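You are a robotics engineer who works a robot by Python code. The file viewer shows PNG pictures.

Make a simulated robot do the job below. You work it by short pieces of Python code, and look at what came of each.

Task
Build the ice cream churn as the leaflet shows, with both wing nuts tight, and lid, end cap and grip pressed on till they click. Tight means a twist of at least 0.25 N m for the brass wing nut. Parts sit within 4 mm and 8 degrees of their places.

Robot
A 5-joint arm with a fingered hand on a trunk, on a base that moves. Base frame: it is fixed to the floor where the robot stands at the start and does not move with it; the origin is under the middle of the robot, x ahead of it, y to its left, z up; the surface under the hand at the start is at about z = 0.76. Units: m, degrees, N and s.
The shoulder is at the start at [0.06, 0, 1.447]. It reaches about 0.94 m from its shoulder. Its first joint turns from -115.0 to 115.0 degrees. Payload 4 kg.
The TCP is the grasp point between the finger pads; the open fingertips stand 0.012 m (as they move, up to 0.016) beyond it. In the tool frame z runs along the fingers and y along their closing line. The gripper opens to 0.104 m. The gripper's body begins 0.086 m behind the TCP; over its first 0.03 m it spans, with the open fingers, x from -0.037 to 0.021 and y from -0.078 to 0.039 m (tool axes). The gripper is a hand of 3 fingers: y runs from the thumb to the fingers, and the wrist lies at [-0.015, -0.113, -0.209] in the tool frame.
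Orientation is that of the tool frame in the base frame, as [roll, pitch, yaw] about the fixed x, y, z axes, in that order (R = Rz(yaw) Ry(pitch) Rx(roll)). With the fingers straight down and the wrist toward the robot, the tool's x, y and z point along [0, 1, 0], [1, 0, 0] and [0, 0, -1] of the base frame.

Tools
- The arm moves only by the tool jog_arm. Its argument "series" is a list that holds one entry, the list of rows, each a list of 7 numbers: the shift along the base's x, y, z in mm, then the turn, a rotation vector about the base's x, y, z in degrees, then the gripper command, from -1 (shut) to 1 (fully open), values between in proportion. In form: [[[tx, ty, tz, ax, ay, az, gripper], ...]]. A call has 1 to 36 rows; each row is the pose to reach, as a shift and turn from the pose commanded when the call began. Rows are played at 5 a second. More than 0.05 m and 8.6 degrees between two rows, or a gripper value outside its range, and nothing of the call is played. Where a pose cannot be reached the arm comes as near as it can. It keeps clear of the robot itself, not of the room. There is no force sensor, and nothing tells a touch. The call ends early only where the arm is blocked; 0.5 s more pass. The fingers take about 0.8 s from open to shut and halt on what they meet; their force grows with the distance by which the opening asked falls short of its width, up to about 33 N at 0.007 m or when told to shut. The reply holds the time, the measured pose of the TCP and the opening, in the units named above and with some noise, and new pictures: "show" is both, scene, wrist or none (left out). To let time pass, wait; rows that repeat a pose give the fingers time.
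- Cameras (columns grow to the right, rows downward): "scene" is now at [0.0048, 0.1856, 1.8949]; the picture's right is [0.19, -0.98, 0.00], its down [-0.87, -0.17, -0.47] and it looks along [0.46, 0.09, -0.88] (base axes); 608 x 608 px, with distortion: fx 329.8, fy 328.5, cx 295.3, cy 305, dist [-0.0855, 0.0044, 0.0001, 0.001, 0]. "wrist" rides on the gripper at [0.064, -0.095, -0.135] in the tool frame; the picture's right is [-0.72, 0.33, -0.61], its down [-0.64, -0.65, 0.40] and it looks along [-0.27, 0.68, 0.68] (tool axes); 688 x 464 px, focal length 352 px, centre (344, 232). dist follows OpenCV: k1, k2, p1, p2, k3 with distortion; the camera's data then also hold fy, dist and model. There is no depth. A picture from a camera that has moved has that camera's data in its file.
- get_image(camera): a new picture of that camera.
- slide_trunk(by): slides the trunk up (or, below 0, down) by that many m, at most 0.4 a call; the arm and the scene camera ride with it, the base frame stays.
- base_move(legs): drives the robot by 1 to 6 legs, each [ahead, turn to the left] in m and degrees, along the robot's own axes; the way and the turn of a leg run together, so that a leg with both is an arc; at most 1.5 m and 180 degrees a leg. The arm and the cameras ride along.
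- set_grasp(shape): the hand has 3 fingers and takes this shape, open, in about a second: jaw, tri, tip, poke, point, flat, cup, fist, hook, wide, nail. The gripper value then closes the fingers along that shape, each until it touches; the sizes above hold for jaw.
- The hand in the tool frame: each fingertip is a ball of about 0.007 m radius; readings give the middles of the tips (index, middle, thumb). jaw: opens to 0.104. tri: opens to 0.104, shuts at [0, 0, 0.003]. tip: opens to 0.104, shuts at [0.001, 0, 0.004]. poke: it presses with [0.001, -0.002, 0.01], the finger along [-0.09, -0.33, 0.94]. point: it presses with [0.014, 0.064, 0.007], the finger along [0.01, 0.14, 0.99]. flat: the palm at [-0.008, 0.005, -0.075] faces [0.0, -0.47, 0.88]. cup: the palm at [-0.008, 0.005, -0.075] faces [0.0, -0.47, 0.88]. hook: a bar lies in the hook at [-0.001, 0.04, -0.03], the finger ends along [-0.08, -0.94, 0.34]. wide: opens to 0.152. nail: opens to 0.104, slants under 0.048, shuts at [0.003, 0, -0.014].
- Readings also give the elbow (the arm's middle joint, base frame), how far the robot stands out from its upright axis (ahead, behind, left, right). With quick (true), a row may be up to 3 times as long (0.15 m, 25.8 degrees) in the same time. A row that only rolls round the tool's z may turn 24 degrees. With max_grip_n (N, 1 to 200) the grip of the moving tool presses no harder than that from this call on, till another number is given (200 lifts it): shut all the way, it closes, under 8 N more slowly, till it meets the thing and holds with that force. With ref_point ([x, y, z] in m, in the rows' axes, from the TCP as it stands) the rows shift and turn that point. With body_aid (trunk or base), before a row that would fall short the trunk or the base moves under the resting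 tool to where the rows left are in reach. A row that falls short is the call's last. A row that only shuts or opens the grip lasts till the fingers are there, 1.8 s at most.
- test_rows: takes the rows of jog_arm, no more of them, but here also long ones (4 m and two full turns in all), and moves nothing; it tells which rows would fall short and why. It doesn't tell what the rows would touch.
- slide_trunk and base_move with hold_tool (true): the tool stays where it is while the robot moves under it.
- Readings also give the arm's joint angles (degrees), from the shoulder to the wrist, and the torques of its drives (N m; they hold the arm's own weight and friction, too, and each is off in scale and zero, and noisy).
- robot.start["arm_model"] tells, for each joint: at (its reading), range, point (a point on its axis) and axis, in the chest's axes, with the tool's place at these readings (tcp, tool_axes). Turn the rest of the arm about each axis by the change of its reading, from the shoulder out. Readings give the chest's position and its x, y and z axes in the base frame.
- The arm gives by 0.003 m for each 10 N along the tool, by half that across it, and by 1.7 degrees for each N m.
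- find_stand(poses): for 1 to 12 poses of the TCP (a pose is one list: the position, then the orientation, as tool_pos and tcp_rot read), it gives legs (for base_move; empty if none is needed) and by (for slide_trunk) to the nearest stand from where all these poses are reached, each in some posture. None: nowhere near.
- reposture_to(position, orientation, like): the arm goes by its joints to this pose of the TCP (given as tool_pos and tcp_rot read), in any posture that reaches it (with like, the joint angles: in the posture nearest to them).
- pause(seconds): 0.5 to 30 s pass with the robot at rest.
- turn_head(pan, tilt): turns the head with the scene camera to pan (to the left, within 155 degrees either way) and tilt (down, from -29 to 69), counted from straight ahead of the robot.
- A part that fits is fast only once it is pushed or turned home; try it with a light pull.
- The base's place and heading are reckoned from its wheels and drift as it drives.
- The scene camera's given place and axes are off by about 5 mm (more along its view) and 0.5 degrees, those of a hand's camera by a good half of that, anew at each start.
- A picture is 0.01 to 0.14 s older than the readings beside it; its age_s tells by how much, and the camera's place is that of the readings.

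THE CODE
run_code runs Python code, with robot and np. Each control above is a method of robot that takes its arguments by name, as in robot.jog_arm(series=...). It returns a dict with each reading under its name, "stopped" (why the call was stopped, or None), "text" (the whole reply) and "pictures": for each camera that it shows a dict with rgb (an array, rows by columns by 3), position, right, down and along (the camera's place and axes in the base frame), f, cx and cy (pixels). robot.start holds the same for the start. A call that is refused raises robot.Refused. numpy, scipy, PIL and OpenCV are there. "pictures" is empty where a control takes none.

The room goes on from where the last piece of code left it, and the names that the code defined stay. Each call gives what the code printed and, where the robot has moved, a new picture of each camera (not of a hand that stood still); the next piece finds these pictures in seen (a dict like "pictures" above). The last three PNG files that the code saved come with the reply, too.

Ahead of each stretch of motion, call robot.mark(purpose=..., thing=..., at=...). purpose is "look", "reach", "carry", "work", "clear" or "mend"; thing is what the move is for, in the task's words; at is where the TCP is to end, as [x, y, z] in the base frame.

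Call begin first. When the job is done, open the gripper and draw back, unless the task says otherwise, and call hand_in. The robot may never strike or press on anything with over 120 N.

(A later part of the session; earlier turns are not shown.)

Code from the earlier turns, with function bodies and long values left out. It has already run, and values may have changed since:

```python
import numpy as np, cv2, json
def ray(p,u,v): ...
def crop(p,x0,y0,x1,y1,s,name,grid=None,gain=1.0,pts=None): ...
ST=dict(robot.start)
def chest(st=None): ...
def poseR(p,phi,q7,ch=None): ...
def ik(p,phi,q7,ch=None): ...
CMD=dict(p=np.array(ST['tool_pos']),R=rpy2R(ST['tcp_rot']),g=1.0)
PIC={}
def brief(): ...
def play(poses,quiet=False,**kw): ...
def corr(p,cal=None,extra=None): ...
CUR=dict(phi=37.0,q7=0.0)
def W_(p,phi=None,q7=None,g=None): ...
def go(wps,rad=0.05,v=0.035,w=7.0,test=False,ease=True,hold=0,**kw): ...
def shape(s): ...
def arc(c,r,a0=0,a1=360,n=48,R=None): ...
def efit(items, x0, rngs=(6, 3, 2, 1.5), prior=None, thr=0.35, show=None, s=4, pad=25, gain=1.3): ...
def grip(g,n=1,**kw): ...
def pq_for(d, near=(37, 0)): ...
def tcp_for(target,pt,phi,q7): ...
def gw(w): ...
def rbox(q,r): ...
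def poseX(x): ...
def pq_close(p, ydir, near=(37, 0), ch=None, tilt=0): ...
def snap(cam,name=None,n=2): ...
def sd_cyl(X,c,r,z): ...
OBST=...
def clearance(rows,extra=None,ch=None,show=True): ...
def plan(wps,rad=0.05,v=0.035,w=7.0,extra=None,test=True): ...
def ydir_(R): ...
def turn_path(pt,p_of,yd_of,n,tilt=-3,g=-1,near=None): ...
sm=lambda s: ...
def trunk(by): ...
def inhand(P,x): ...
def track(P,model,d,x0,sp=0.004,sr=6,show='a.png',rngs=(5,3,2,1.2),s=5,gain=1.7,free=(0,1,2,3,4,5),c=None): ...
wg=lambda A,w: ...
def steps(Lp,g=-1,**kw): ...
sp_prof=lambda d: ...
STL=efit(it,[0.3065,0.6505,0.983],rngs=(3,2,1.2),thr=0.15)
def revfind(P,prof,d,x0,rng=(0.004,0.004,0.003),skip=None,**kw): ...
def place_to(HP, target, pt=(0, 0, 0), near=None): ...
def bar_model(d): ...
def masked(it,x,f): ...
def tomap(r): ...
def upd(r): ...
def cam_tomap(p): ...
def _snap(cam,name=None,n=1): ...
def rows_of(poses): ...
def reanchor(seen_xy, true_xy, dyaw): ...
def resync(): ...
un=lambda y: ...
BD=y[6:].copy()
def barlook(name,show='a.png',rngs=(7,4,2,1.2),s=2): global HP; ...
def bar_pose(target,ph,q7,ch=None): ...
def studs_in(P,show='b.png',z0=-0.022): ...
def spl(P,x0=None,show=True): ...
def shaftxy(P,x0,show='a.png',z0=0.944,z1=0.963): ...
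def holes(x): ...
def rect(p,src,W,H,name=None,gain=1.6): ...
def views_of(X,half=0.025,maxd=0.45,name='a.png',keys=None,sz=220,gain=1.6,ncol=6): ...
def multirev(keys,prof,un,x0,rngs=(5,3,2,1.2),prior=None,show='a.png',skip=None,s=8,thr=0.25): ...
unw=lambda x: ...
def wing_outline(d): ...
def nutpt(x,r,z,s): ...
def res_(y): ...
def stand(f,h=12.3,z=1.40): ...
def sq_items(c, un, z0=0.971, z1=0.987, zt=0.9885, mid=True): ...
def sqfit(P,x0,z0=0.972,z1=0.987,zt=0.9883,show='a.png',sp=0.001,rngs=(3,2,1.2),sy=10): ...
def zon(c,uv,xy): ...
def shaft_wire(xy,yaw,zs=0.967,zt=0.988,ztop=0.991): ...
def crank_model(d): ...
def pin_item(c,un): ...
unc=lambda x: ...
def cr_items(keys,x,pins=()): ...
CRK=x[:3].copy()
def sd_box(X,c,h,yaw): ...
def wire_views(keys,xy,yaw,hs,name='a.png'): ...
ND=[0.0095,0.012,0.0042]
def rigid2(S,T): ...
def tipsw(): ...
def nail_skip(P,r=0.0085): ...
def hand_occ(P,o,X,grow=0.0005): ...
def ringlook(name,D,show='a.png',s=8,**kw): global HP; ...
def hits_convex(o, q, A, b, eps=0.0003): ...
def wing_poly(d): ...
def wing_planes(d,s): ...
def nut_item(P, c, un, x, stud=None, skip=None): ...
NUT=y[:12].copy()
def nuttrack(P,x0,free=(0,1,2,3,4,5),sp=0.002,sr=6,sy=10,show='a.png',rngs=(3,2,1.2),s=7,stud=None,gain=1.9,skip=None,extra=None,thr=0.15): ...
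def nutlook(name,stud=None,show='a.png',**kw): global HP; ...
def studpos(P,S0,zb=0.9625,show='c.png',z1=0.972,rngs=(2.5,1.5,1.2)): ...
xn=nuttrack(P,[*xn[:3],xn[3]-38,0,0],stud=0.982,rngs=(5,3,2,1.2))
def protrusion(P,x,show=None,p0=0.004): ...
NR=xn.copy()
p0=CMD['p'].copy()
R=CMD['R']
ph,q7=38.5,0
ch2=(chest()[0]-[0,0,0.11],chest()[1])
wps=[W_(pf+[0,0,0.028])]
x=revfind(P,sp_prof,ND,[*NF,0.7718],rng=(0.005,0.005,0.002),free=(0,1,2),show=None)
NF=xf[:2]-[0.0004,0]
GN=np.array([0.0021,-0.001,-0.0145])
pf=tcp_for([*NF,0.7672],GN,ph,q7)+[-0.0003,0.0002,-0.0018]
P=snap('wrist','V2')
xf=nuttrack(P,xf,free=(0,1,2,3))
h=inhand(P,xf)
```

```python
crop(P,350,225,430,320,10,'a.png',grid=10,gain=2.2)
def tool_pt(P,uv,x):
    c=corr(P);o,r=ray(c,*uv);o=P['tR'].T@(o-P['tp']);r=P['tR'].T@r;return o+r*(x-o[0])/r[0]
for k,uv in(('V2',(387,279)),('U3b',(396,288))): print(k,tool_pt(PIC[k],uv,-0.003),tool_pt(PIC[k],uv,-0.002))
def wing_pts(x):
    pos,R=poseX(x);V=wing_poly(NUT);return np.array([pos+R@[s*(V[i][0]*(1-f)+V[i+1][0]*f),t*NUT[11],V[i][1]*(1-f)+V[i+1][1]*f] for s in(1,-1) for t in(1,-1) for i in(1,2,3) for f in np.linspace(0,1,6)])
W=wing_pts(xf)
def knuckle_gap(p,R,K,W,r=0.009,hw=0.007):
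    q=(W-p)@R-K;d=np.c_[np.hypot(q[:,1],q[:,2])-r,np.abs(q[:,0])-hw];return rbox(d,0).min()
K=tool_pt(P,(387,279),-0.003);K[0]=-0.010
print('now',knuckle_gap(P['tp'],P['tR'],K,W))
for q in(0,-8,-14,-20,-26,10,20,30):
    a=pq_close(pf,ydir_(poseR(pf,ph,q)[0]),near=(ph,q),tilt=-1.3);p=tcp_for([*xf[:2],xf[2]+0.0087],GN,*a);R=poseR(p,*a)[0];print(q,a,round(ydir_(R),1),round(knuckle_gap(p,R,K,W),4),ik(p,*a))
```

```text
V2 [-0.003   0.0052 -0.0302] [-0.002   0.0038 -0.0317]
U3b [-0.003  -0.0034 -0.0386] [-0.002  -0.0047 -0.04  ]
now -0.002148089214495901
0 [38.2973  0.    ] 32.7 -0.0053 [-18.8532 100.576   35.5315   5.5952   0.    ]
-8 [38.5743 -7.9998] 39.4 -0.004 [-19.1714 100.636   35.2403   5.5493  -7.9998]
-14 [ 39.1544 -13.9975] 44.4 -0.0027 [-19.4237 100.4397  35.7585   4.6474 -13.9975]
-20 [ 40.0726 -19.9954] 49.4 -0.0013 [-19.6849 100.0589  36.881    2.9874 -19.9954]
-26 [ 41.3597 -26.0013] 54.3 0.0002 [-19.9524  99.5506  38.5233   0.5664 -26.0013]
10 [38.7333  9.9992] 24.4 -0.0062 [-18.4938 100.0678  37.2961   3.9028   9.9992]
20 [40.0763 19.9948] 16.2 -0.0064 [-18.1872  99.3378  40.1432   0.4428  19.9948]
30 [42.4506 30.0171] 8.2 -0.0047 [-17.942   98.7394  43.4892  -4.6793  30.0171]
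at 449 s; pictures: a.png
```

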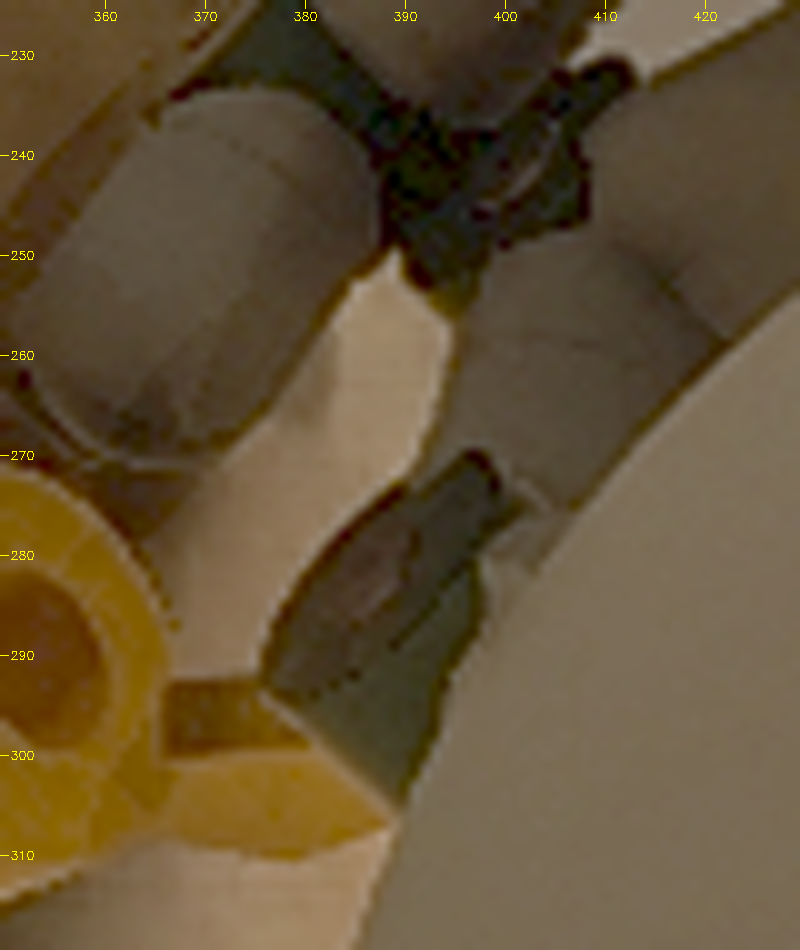

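```python
robot.mark(purpose='mend',thing='wing nut',at=pf.tolist())
NF=np.array([0.6297,0.6979]);rows=[]
for q,z in((-3,0.006),(-10,0.006),(-18,0.005),(-24,0.003),(-27,0.001),(-27,0)):
    a=pq_close(pf,ydir_(poseR(pf,ph,q)[0]),near=(ph,q),tilt=-1.0);p=tcp_for([*NF,0.7592+0.0087+z],GN,*a)+[-0.0003,0.0003,-0.0022];rows.append((p,poseR(p,*a)[0],gw(0.032)))
play(rows);CUR['phi'],CUR['q7']=a
P=snap('wrist','V3');xf=nuttrack(P,[*NF,0.7592,-39,0,0],free=(0,1,2,3),rngs=(5,3,2,1.2));h=inhand(P,xf);print(xf,h[0]+h[1][:,2]*0.0087,ST['fingertips'],tipsw())
```

```text
t 450.9 tcp [0.6348 0.6942 0.7557] err mm [-0.5 -1.4  3.2] rot [ 0.2 -0.2 -0.2] w 0.0322 q [-20.   99.   39.8  -0.4 -26.8] phi 41.6 tq [  0.26 -22.27  -4.53  -0.8    0.07] ch [-0.0212, 0.2819, 1.2889] stop None
fit [  0.6297   0.6976   0.7589 -38.6093] sd [0.0005 0.0001 0.0003 0.3223] med px 0.23 n 129
fit [  0.6296   0.6976   0.7589 -38.5906] sd [0.0005 0.0001 0.0003 0.3222] med px 0.23 n 129
[  0.6296   0.6976   0.7589 -38.5906   0.       0.    ] [ 0.0023  0.0002 -0.0133] [[0.0022, 0.0232, -0.0144], [-0.0086, -0.0033, -0.0465], [0.0022, -0.024, -0.0147]] [[0.6427, 0.7167, 0.7693], [0.6156, 0.6781, 0.7685]]
at 451 s; pictures: scene, wrist, a.png
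```

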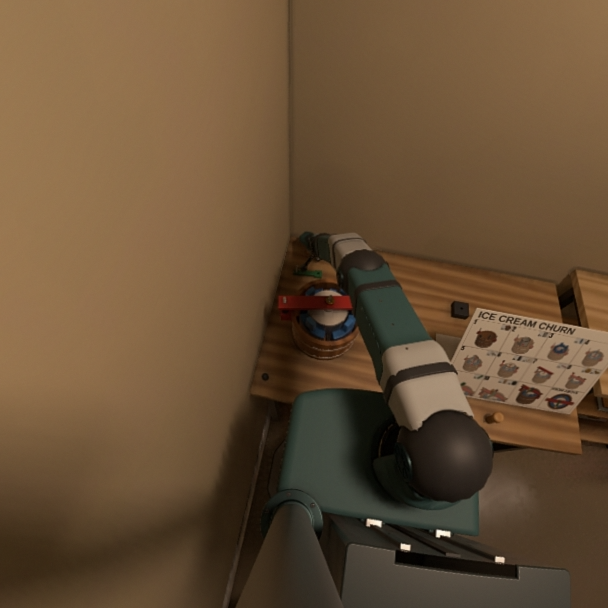

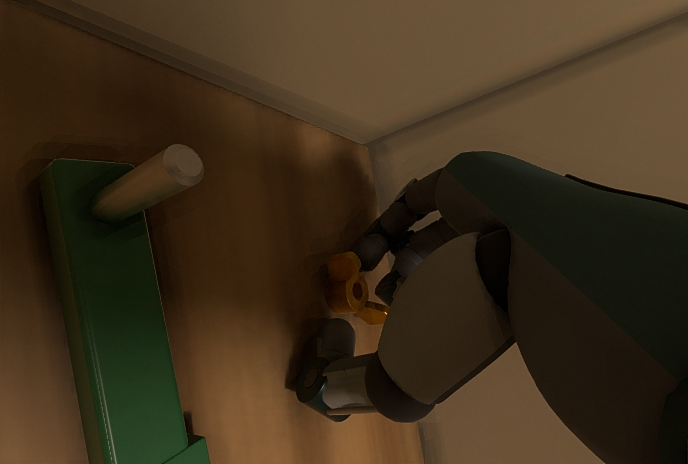

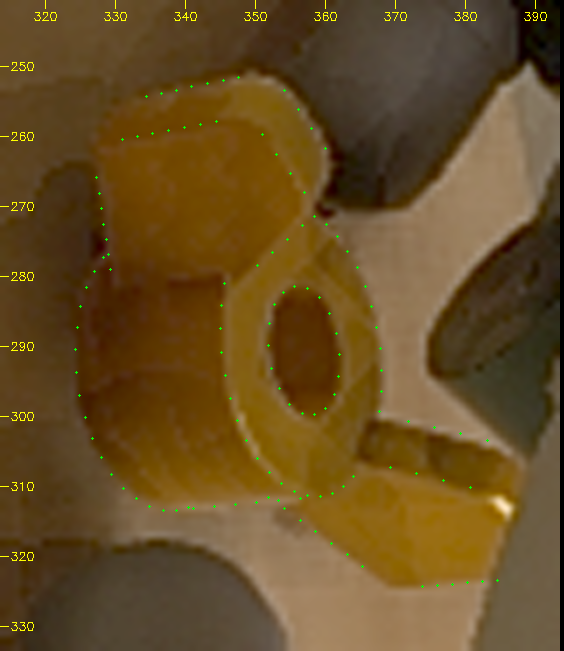

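```python
robot.mark(purpose='reach',thing='wing nut',at=CMD['p'].tolist())
steps([CMD['p']+[0.0003,0.0004,-0.001]],g=gw(0.028),quiet=True)
grip(-1,max_grip_n=6);print(ST['fingertips'])
robot.mark(purpose='carry',thing='wing nut',at=[*STL[:2],0.965])
p0=CMD['p'].copy();steps([p0+[-0.0,0,z] for z in(0.004,0.011,0.020)]);print(ST['fingertips'])
HP=(h[0]+[0,-0.0013,-0.0008],h[1]);P,xn=nutlook('V4')
```

```text
t 452.6 tcp [0.6345 0.695  0.7542] err mm [-1.1 -1.   2.7] rot [ 0.3 -0.1 -0.3] w 0.0162 q [-20.   99.4  39.2  -0.1 -26.7] phi 41.5 tq [  0.37 -20.79  -4.59  -0.62  -0.03] ch [-0.02109, 0.282, 1.2889] stop None
[[0.0035, 0.0139, -0.0144], [-0.0093, -0.0036, -0.0493], [0.0027, -0.016, -0.0164]]
t 453.7 tcp [0.6347 0.6945 0.7747] err mm [-0.9 -1.5  3.2] rot [ 0.3 -0.1 -0.3] w 0.0123 q [-20.   94.6  45.7  -1.9 -26.7] phi 41.6 tq [ -0.03 -22.41  -4.75  -0.88   0.01] ch [-0.02109, 0.2821, 1.2889] stop None
[[0.0037, 0.0128, -0.0128], [-0.0091, -0.0035, -0.0582], [0.0031, -0.0161, -0.0151]]
fit [  0.6278   0.6962   0.779  -45.6957  -0.0329   0.0372] sd [0.0004 0.0002 0.0003 0.4131 0.0107 0.0072] med px 0.17 n 102
fit [  0.6278   0.6964   0.7791 -45.7192  -0.0223   0.0345] sd [0.0004 0.0002 0.0003 0.4139 0.0098 0.0067] med px 0.18 n 104
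nut [0.6278 0.6964 0.7791] yaw -45.7 tilt [-1.3  2. ] slip [ 0.4 -0.8 -0.3] [[0.0037, 0.0128, -0.0128], [-0.0091, -0.0035, -0.0582], [0.0031, -0.0161, -0.0151]]
at 454 s; pictures: scene, wrist, a.png
```

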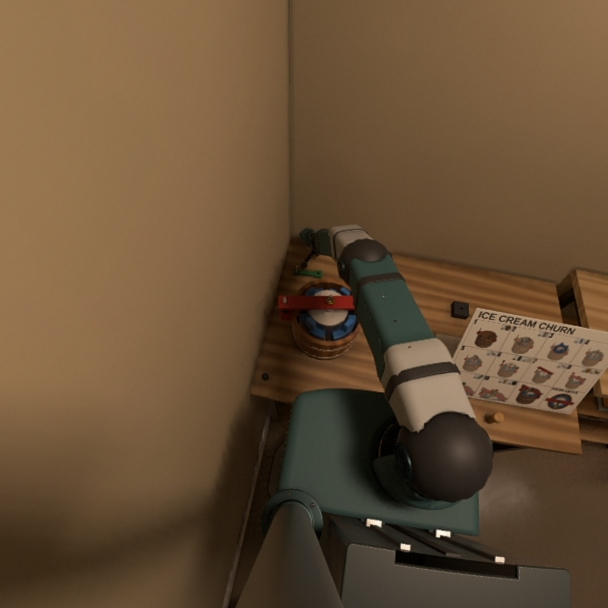

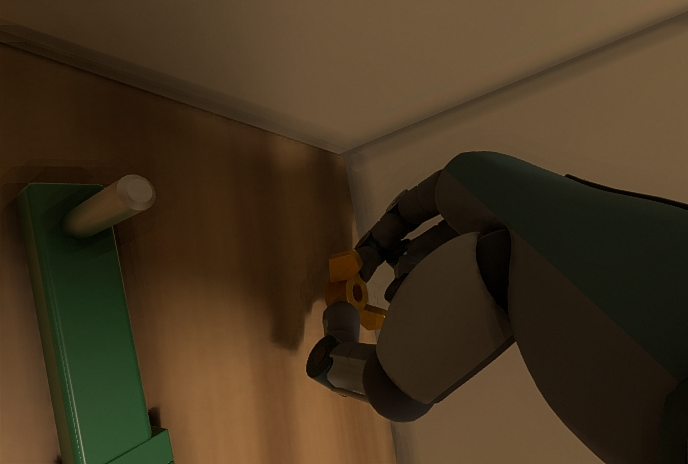

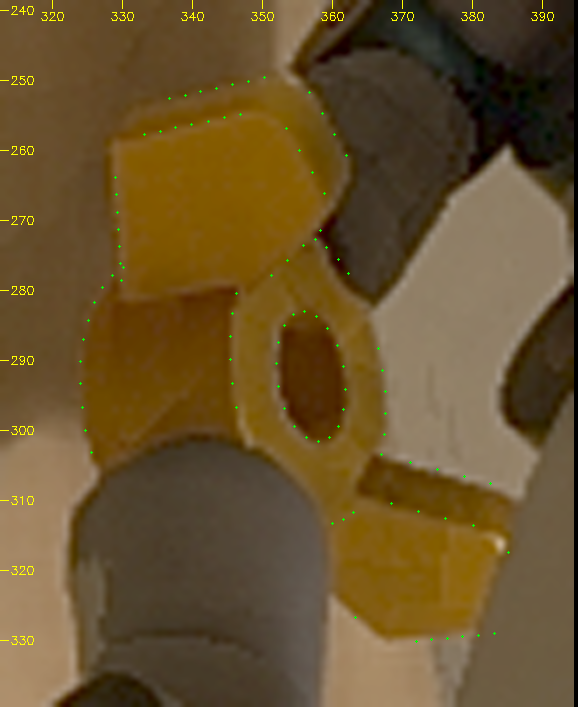

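```python
trunk(0.11)
SL=np.array([0.3066,0.6503])
pt,ph,q7=place_to(HP,[*SL,STL[2]+0.007]);print(pt,ph,q7)
ph=(ph*0.7+CUR['phi']*0.3);q7=q7*0.7+CUR['q7']*0.3;pt=tcp_for([*SL,STL[2]+0.007],HP[0],ph,q7)
wps=[W_([0.58,0.665,1.0],CUR['phi'],CUR['q7'],-1),W_(pt+[0.06,0.003,0.045],ph,q7),W_(pt+[0,0,0.025]),W_(pt)]
ex=np.array([[*(HP[0]+HP[1]@[s*0.012,0,0.012]),0.013] for s in(1,-1)])
rows=plan(wps,rad=0.04,extra=ex)
```

```text
t 455.5 tcp [0.6343 0.6946 0.8846] err mm [-0.6 -1.   0.8] rot [ 0.3 -0.  -0.4] w 0.0123 q [-20.   95.1  45.   -1.6 -26.7] phi 41.5 tq [  0.18 -22.63  -4.65  -0.87   0.05] ch [-0.0218, 0.2817, 1.4012] stop None
[0.3139 0.6505 0.9849] 43.919069033587355 -26.852026787535124
{'left wall': (27, 13, 7), 'back wall': (50, 0, 3), 'stud L': (-3, 13, 8), 'tabs': (50, 13, 8), 'bar': (12, 13, 8)}
14 rows; every row is in reach
at 456 s; pictures: scene, wrist
```

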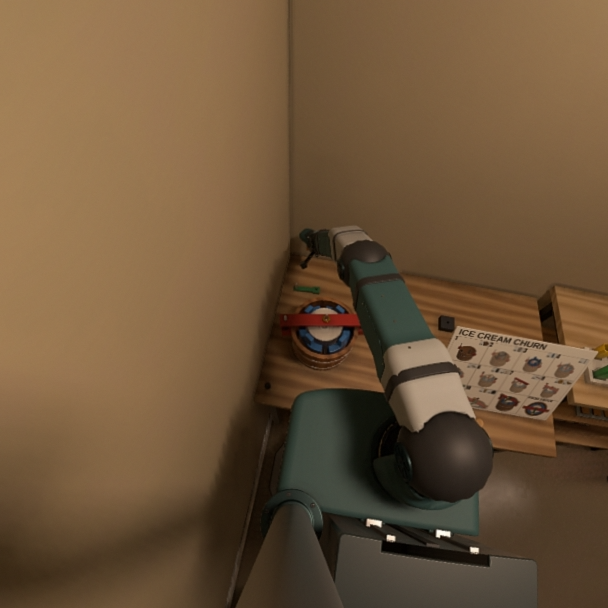

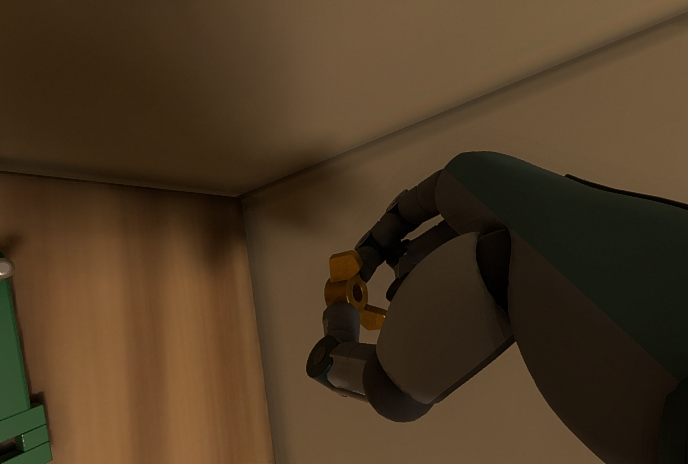

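```python
go(wps,rad=0.04,v=0.03)
P,xn=nutlook('V5');c=corr(P)
xb2=track(P,bar_model,BD,[0.3562,0.5405,0.9617,-65.6,0,0],sp=0.003,sr=0.5,s=3,gain=1.6,rngs=(5,3,2,1.2),show='b.png');print(xb2,holes(xb2)[0])
zb=holes(xb2)[0][2]+BD[2];s=studpos(P,holes(xb2)[0][:2],zb=zb,z1=0.975);print(s,xn[:2]-s)
```

```text
t 459.1 tcp [0.315  0.6494 0.9849] err mm [ 1.2 -1.1  0.1] rot [-0.  -0.3 -0. ] w 0.0127 q [-38.2  59.9 125.6 -48.8 -27.2] phi 43.3 tq [ -0.36 -15.85   0.03  -0.78   0.04] ch [-0.0217, 0.2816, 1.4011] stop None
fit [  0.3067   0.6495   0.9887 -29.4583   0.0125   0.0025] sd [0.0003 0.0002 0.0002 0.3824 0.0107 0.0061] med px 0.17 n 103
fit [  0.3067   0.6496   0.9886 -29.4847   0.0168   0.0029] sd [0.0003 0.0002 0.0002 0.4043 0.0108 0.0062] med px 0.17 n 104
nut [0.3067 0.6496 0.9886] yaw -29.5 tilt [1.  0.2] slip [ 0.7  0.1 -0.1] [[0.0026, 0.0125, -0.014], [-0.0093, -0.0033, -0.0589], [0.0031, -0.0161, -0.0151]]
fit [  0.3557   0.5388   0.9619 -65.5466  -0.002    0.0108] sd [0.0005 0.0003 0.0006 0.2562 0.0043 0.0048] med px 0.13 n 121
fit [  0.3557   0.5388   0.9619 -65.5495  -0.0019   0.0105] sd [0.0005 0.0003 0.0006 0.2558 0.0043 0.0048] med px 0.14 n 122
[  0.3557   0.5388   0.9619 -65.5495  -0.0019   0.0105] [0.3056 0.6487 0.953 ]
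fit [0.3061 0.6495] sd [0.0001 0.0001] med px 0.10 n 32
[0.3061 0.6495] [0.0006 0.0001]
at 459 s; pictures: scene, wrist, a.png, b.png, c.png
```

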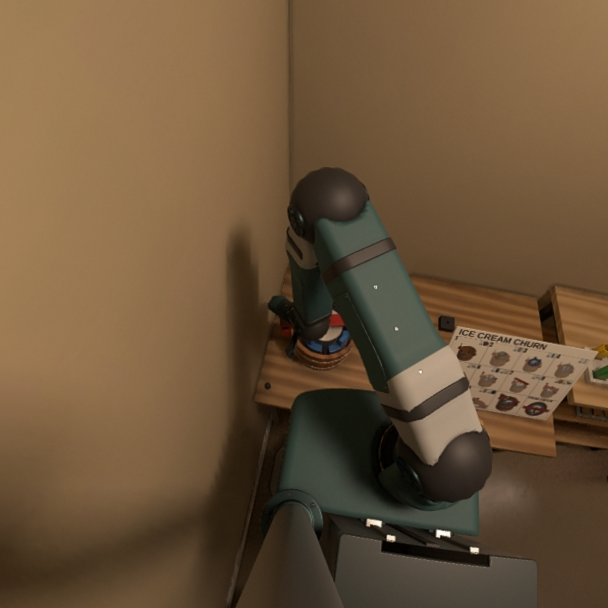

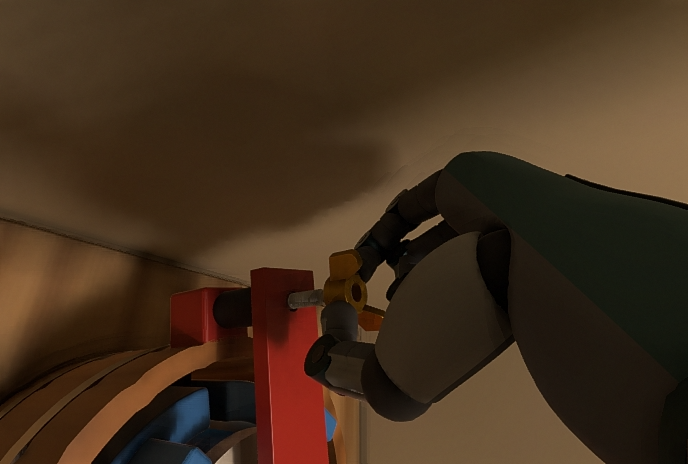

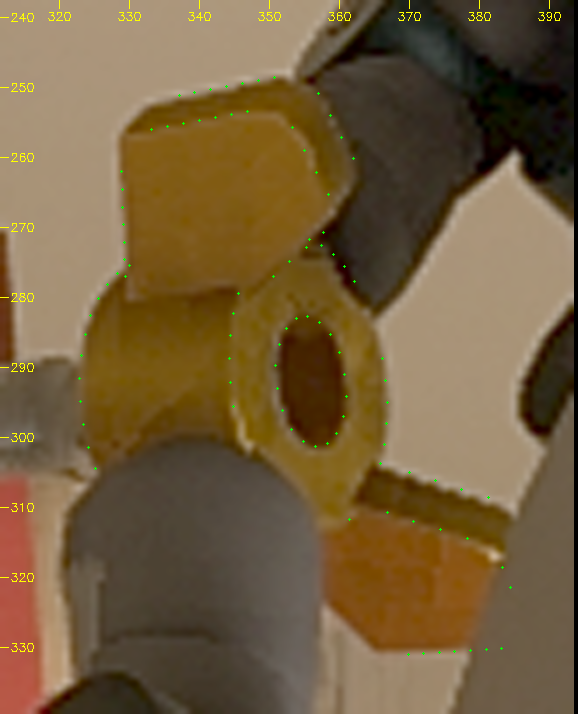

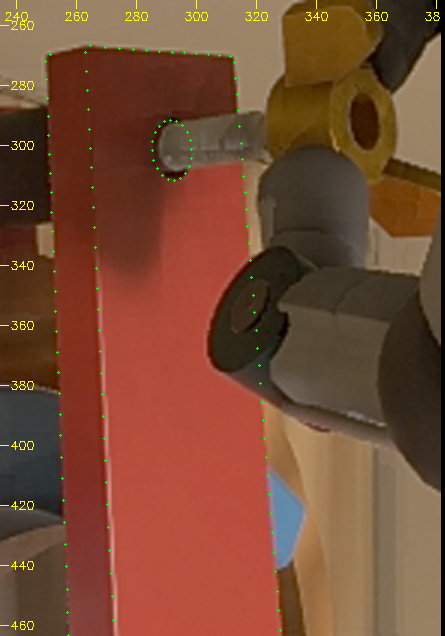

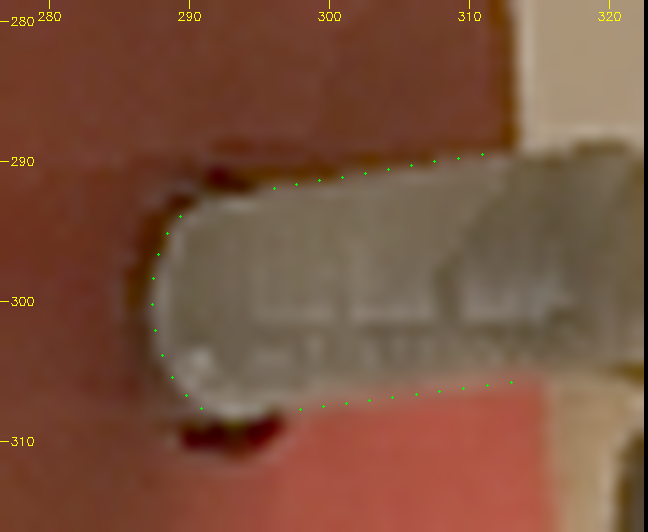

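```python
SL=s.copy();p0=CMD['p']+[-0.0003,0.0001,0]
steps([p0+[0,0,-z] for z in(0.003,0.005)],quiet=True);P,xn=nutlook('V6');s=studpos(P,SL,zb=zb,z1=0.973);d=xn[:2]-s;print(s,d)
if np.linalg.norm(d)<0.001:
    p0=CMD['p']-0.5*np.r_[d,0];steps([p0+[0,0,-z] for z in(0.0015,0.003,0.0045,0.006)]);P,xn=nutlook('V7',stud=0.982)
```

```text
fit [  0.306    0.6477   0.9847 -29.4978   0.0178   0.0062] sd [0.0003 0.0002 0.0002 0.392  0.0114 0.0066] med px 0.20 n 104
fit [  0.3061   0.6476   0.9847 -29.4844   0.014    0.006 ] sd [0.0003 0.0002 0.0002 0.3885 0.0113 0.0066] med px 0.18 n 105
nut [0.3061 0.6476 0.9847] yaw -29.5 tilt [0.8 0.3] slip [ 0.1 -0.1 -0.1] [[0.0026, 0.0125, -0.014], [-0.0093, -0.0033, -0.0589], [0.0031, -0.0161, -0.0151]]
fit [0.3069 0.6488] sd [0.0001 0.0001] med px 0.17 n 32
[0.3069 0.6488] [-0.0008 -0.0012]
at 460 s; pictures: scene, wrist, a.png, c.png
```

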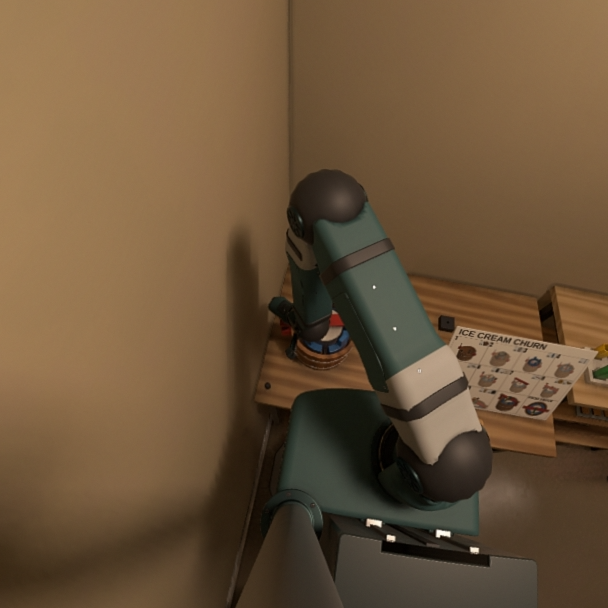

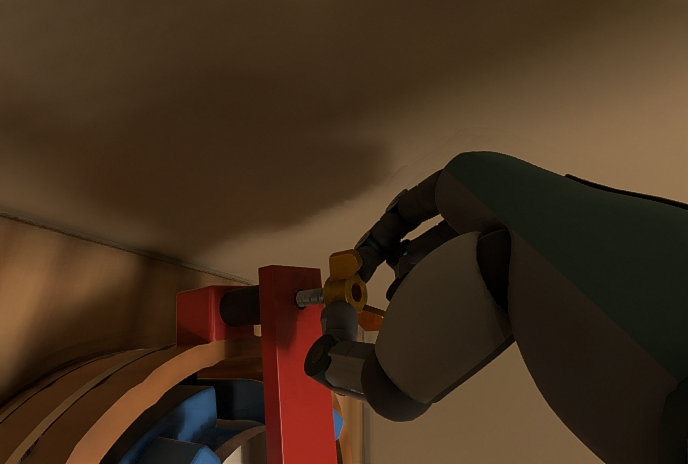

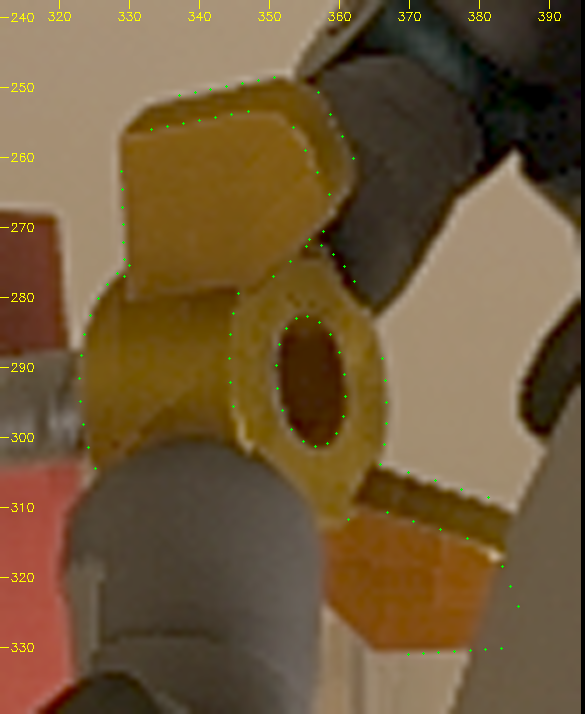

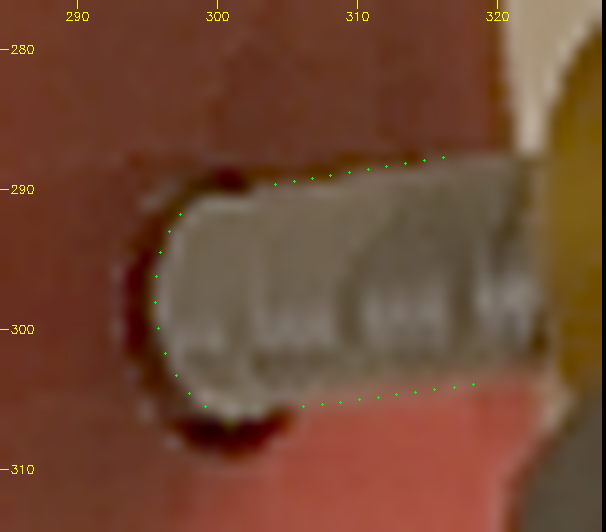

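```python
def studL(P,z1=0.973):
    xb3=track(P,bar_model,BD,xb2,sp=0.002,sr=0.3,s=3,gain=1.6,rngs=(3,2,1.2),show=None);hl=holes(xb3)[0];zb=hl[2]+BD[2];s=studpos(P,SL,zb=zb,z1=z1);print('hole',hl,'zb',zb,'stud',s);return s,hl
s,hl=studL(P);print(xn[:2]-s,xn[:2]-hl[:2]-[0.0005,0.0008]);brief()
```

```text
fit [  0.3558   0.5377   0.9626 -65.534   -0.0025   0.0114] sd [0.0005 0.0003 0.0005 0.1876 0.0032 0.0035] med px 0.13 n 112
fit [  0.3558   0.5377   0.9626 -65.5346  -0.0025   0.0114] sd [0.0005 0.0003 0.0005 0.1875 0.0032 0.0035] med px 0.13 n 112
fit [0.3061 0.6484] sd [0.0001 0.0001] med px 0.16 n 32
hole [0.3057 0.6475 0.9538] zb 0.9629283372830858 stud [0.3061 0.6484]
[-0.0001 -0.0008] [-0.0001 -0.0007]
t 459.9 tcp [0.3138 0.6473 0.9808] err mm [ 0.2 -3.3  0.9] rot [-0.  -0.3 -0.1] w 0.0127 q [-38.2  60.7 125.3 -49.2 -27.2] phi 43.2 tq [  0.66 -16.27   0.37  -0.85   0.04] ch [-0.0219, 0.2814, 1.4011] stop None
at 460 s; pictures: c.png
```

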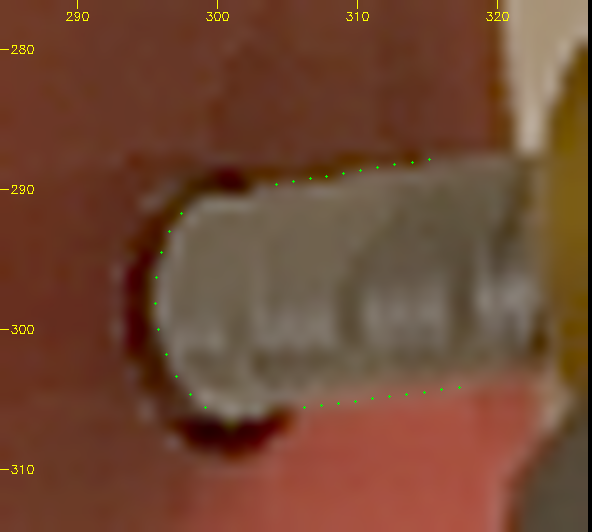

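```python
p0=CMD['p']+[0,0.0003,0];steps([p0+[0,0,-z] for z in(0.0015,0.003,0.0045,0.006)]);P,xn=nutlook('V7',stud=0.982)
```

```text
t 461.1 tcp [0.3135 0.6501 0.9757] err mm [-0.1 -0.8  1.8] rot [ 0.  -0.2  0. ] w 0.0127 q [-38.4  61.6 124.5 -49.5 -27.1] phi 43.4 tq [ -0.51 -15.46   0.56  -0.64   0.05] ch [-0.0218, 0.2815, 1.4011] stop None
fit [  0.3063   0.6496   0.9797 -28.867   -0.0281  -0.1183] sd [0.0005 0.0003 0.0004 0.5186 0.0109 0.0077] med px 0.23 n 103
fit [  0.3063   0.6495   0.9798 -28.817   -0.0327  -0.1217] sd [0.0005 0.0003 0.0004 0.5503 0.012  0.0075] med px 0.23 n 107
nut [0.3063 0.6495 0.9798] yaw -28.8 tilt [-1.9 -7. ] slip [-1.1 -0.3 -0.1] [[0.0026, 0.0125, -0.014], [-0.0093, -0.0033, -0.0589], [0.0031, -0.0161, -0.0151]]
at 461 s; pictures: scene, wrist, a.png
```

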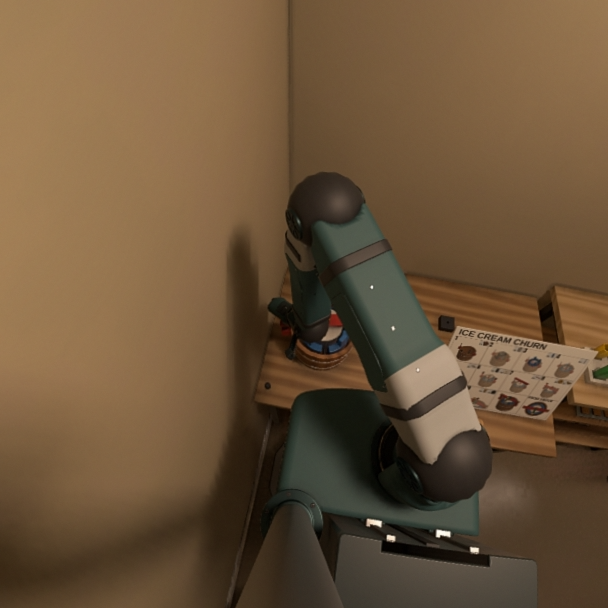

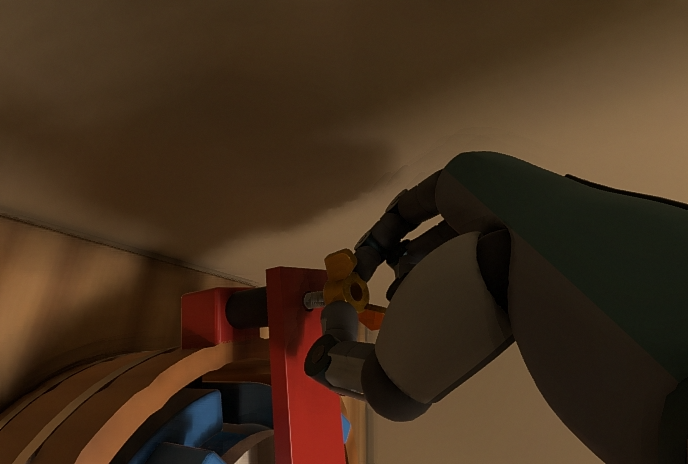

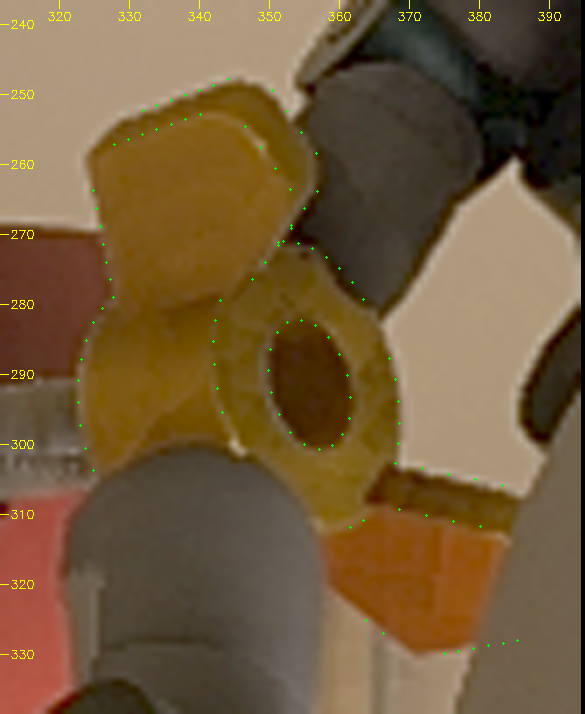

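```python
p0=CMD['p']+[0.0009,-0.0003,0];steps([p0+[0,0,-z] for z in(0,0.001,0.0025,0.004)]);P,xn=nutlook('V8',stud=0.982)
```

```text
t 462.4 tcp [0.314  0.6485 0.9715] err mm [-0.4 -2.1  1.7] rot [-0.  -0.3 -0. ] w 0.0128 q [-38.2  62.4 124.  -49.6 -27.1] phi 43.2 tq [  0.   -15.31   1.26  -0.64   0.  ] ch [-0.0219, 0.2816, 1.4011] stop None
fit [  0.3068   0.6482   0.9756 -29.91    -0.0074  -0.0926] sd [0.0003 0.0002 0.0002 0.4251 0.0112 0.0073] med px 0.19 n 109
fit [  0.3068   0.6482   0.9756 -30.0274  -0.0056  -0.0928] sd [0.0003 0.0002 0.0002 0.4352 0.0112 0.0074] med px 0.19 n 109
nut [0.3068 0.6482 0.9756] yaw -30.0 tilt [-0.3 -5.3] slip [ 0.1  0.3 -0. ] [[0.0026, 0.0125, -0.014], [-0.0093, -0.0033, -0.0589], [0.0031, -0.0161, -0.0151]]
at 462 s; pictures: scene, wrist, a.png
```

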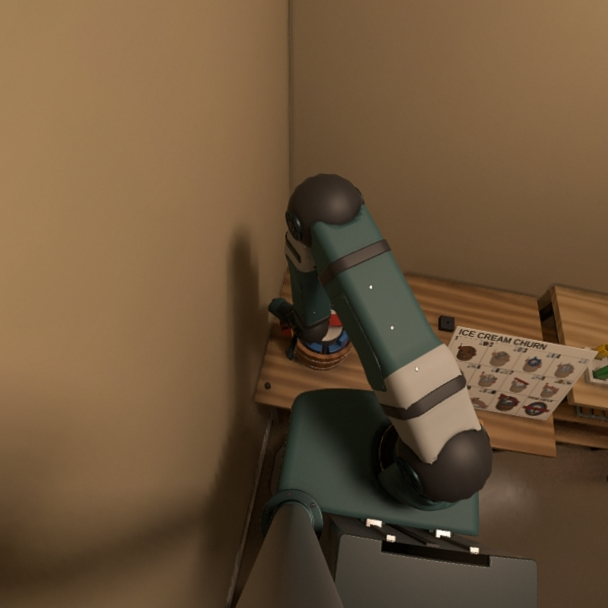

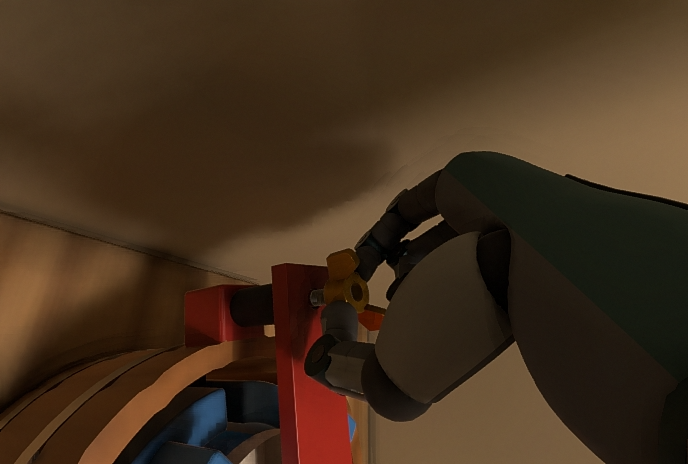

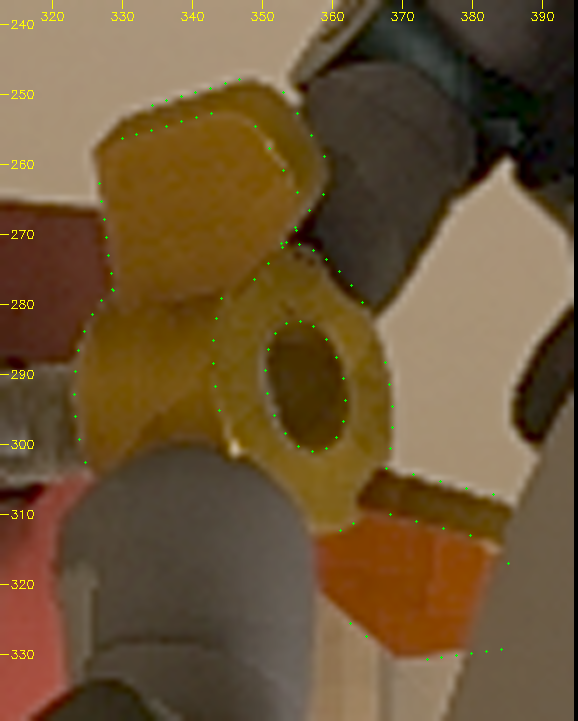

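```python
p0=CMD['p']+[0.0002,0.0002,0];steps([p0+[0,0,-z] for z in(0.002,0.0045,0.007,0.009,0.0105)]);P,xn=nutlook('V9',stud=0.982);print('stud stands out by',protrusion(P,xn,'c.png'))
```

```text
t 463.7 tcp [0.3139 0.6499 0.9621] err mm [-0.8 -0.9  2.7] rot [ 0.1 -0.2 -0. ] w 0.0129 q [-38.3  64.1 122.8 -50.3 -27. ] phi 43.4 tq [ -1.18 -13.87   1.48  -0.1    0.09] ch [-0.0227, 0.28191, 1.4014] stop None
fit [  0.3074   0.6502   0.9657 -27.6355   0.0028   0.0149] sd [0.0003 0.0002 0.0002 0.3981 0.014  0.0104] med px 0.23 n 86
fit [  0.3065   0.6497   0.9664 -26.6203   0.0026   0.023 ] sd [0.0007 0.0004 0.0005 0.5613 0.0142 0.0098] med px 0.20 n 75
nut [0.3065 0.6497 0.9664] yaw -26.6 tilt [0.1 1.3] slip [-0.2 -0.1 -0.2] [[0.0026, 0.0125, -0.014], [-0.0093, -0.0033, -0.0589], [0.0023, -0.0145, -0.0143]]
fit [0.0034] sd [0.0001] med px 0.22 n 24
stud stands out by 0.003427532981469695
at 464 s; pictures: scene, wrist, a.png, c.png
```

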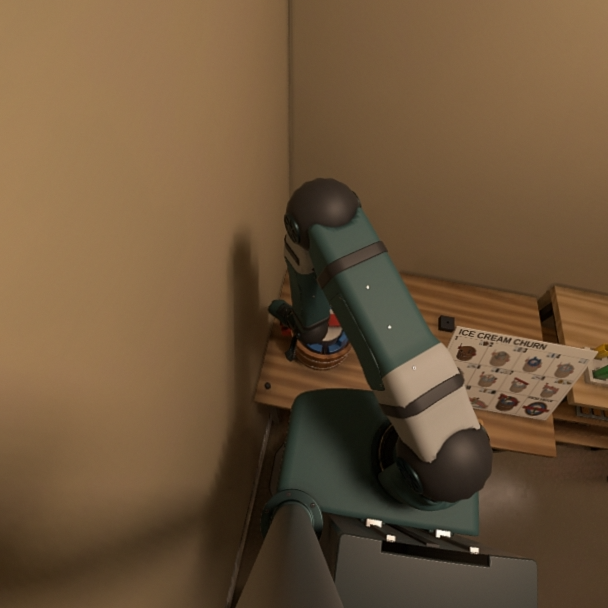

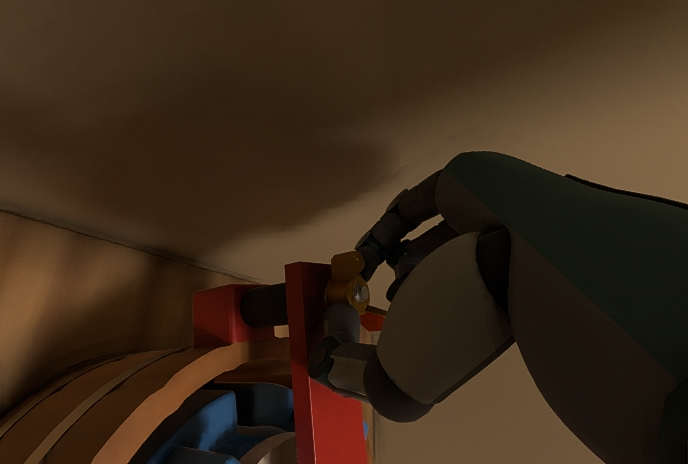

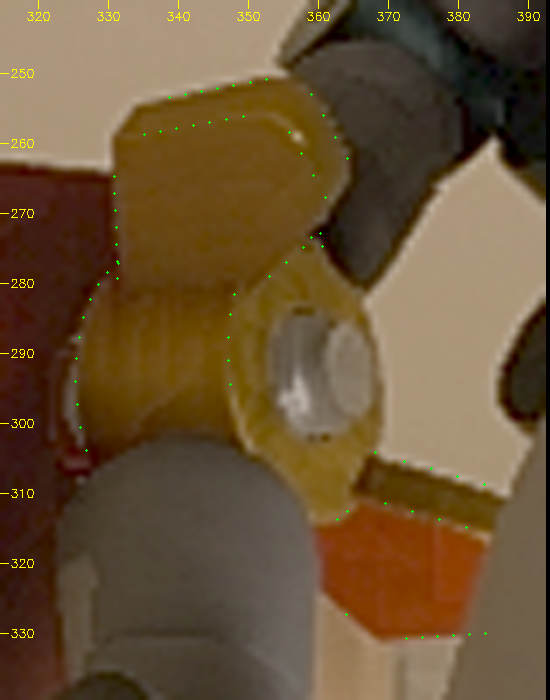

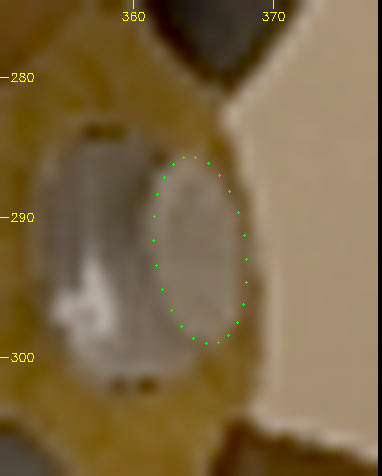

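```python
robot.mark(purpose='work',thing='wing nut',at=CMD['p'].tolist())
PTn=HP[0]+HP[1][:,2]*0.009;c0=CMD['p']+CMD['R']@PTn;y0_=ydir_(CMD['R']);t0_=-np.degrees(np.arcsin(CMD['R'][2,1]));print(PTn,c0,y0_,t0_)
rows,aend=turn_path(PTn,lambda s:c0+np.array([0.0008,-0.0008,0.0])*s,lambda s:y0_-60*(0.5*s+0.5*sm(s)),14,tilt=t0_,near=(CUR['phi'],CUR['q7']));print(aend,ik(rows[-1][0],*aend));b=clearance(wg(rows,0.018));assert b['left wall'][0]>0.012
play(rows);CUR['phi'],CUR['q7']=aend
P=snap('wrist','V10');xn=nuttrack(P,[*xn[:3],xn[3]-54,0,0],stud=0.982,rngs=(6,4,2,1.2));print(xn,ST['fingertips']);print('stud stands out by',protrusion(P,xn,'c.png'))
```

```text
[ 0.0019 -0.0017 -0.015 ] [0.3078 0.6504 0.973 ] 73.41311542220875 -2.7405489136353736
[50.4548 45.5842] [-34.3818  71.7273 123.2441 -65.4262  45.5842]
{'left wall': (28, 0, 7), 'tub': (37, 3, 8), 'stud L': (-1, 8, 8), 'shaft': (43, 13, 16), 'can': (56, 0, 8), 'tabs': (28, 0, 8), 'lid': (49, 0, 8), 'bar': (-14, 13, 8), 'washer': (56, 13, 16)}
t 466.9 tcp [0.3099 0.6535 0.9635] err mm [ 0.6 -3.1  4. ] rot [-0.1 -0.2 -0. ] w 0.0128 q [-34.2  71.2 124.  -65.7  45.3] phi 50.5 tq [ -0.88 -13.52   1.72  -0.08  -0.05] ch [-0.0232, 0.28171, 1.4013] stop None
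fit [  0.3069   0.6501   0.9672 -62.6932  -0.0012  -0.0035] sd [0.0003 0.0002 0.0005 0.4761 0.009  0.0093] med px 0.18 n 88
fit [  0.3069   0.6502   0.9673 -62.7444   0.0025  -0.0088] sd [0.0003 0.0001 0.0004 0.4467 0.0076 0.0088] med px 0.14 n 90
[  0.3069   0.6502   0.9673 -62.7444   0.0025  -0.0088] [[0.0034, 0.012, -0.0145], [-0.0086, -0.0016, -0.0589], [0.0043, -0.0165, -0.0133]]
fit [0.0034] sd [0.0001] med px 0.09 n 24
stud stands out by 0.0034261899603390267
at 467 s; pictures: scene, wrist, a.png, c.png
```

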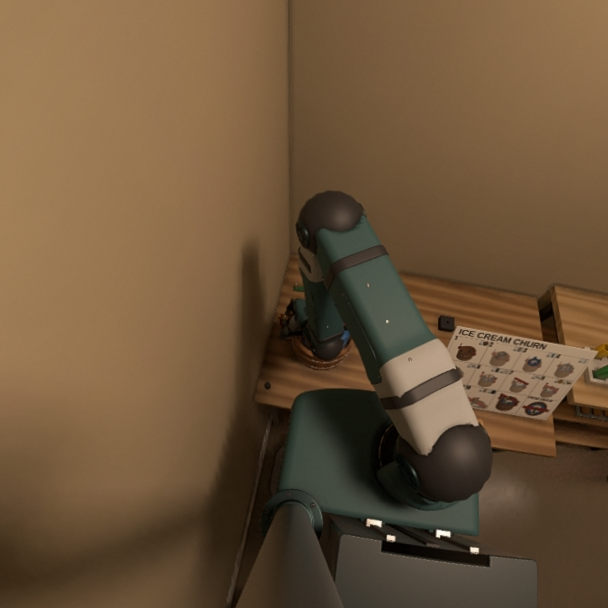

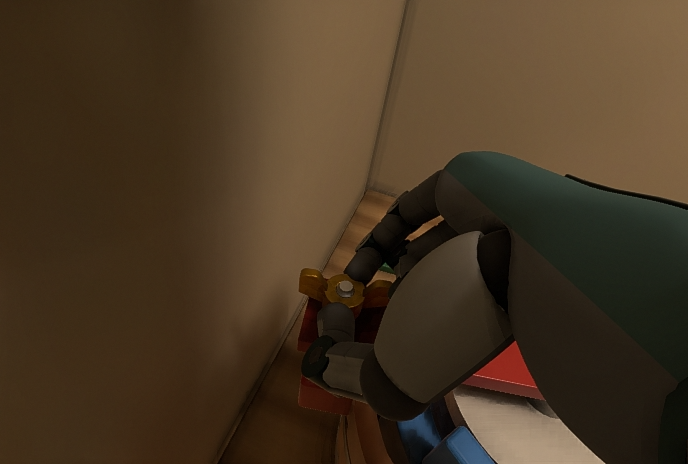

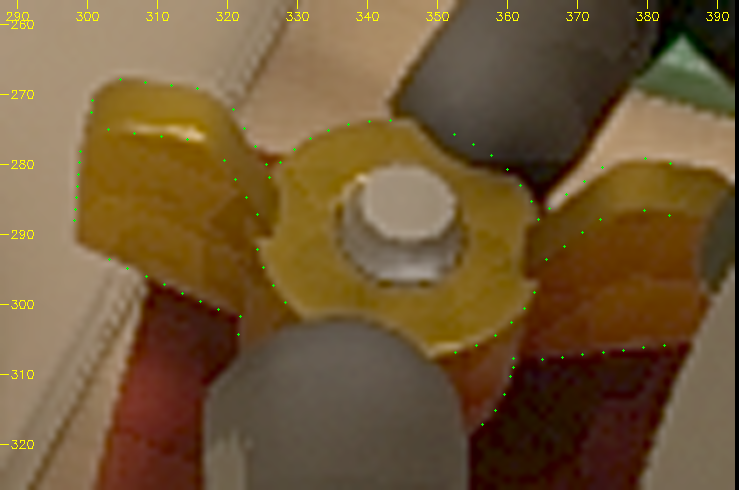

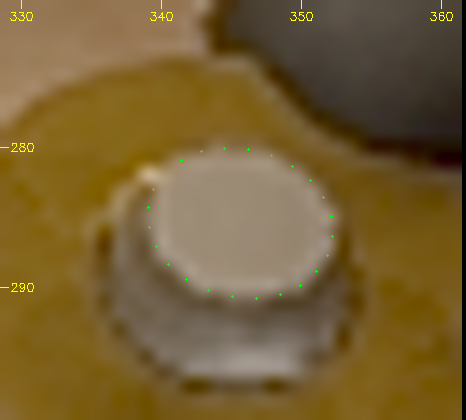

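```python
NL=xn.copy();OBST['nut L']=lambda X:sd_cyl(X,NL[:2],0.021,0.988)
robot.mark(purpose='clear',thing='wing nut',at=[0.30,0.645,1.03])
p0=CMD['p'].copy();R=CMD['R']
play([(p0+[0,0,0.002],R,gw(0.024)),(p0+[0,-0.001,0.005],R,gw(0.034))],quiet=True)
a=pq_for([-0.09,-0.28,0.95],near=(52,0));print(a)
wps=[W_(p0+[0,-0.003,0.04],CUR['phi'],CUR['q7']-8,gw(0.034)),W_([0.297,0.635,1.03],52,a[1],gw(0.04))]
plan(wps,rad=0.015);go(wps,rad=0.015,v=0.025)
shape('poke');brief();P=snap('wrist','W1')
```

```text
[53.5936  6.4463]
{'stud L': (7, 0, 8), 'shaft': (57, 0, 16), 'tabs': (55, 0, 0), 'bar': (3, 0, 8), 'nut L': (-9, 0, 8)}
7 rows; every row is in reach
t 470.3 tcp [0.2963 0.6335 1.0309] err mm [-0.7 -1.5  0.9] rot [-0.1 -0.  -0.1] w 0.0408 q [-35.9  56.9 136.3 -65.2   6.4] phi 52.0 tq [  0.44 -15.16   0.8   -0.85   0.06] ch [-0.02289, 0.28231, 1.4013] stop None
poke 0.0 [[0.0025, 0.0069, 0.0043], [-0.0095, -0.0035, -0.0404], [0.0096, 0.0004, -0.0396]]
t 471.9 tcp [0.2961 0.6334 1.0307] err mm [-0.9 -1.6  0.7] rot [-0.1  0.1 -0.2] w 0.0 q [-35.9  56.9 136.3 -65.1   6.6] phi 51.9 tq [  0.36 -14.83   1.21  -0.85   0.01] ch [-0.02289, 0.28221, 1.4013] stop None
at 472 s; pictures: scene, wrist
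```

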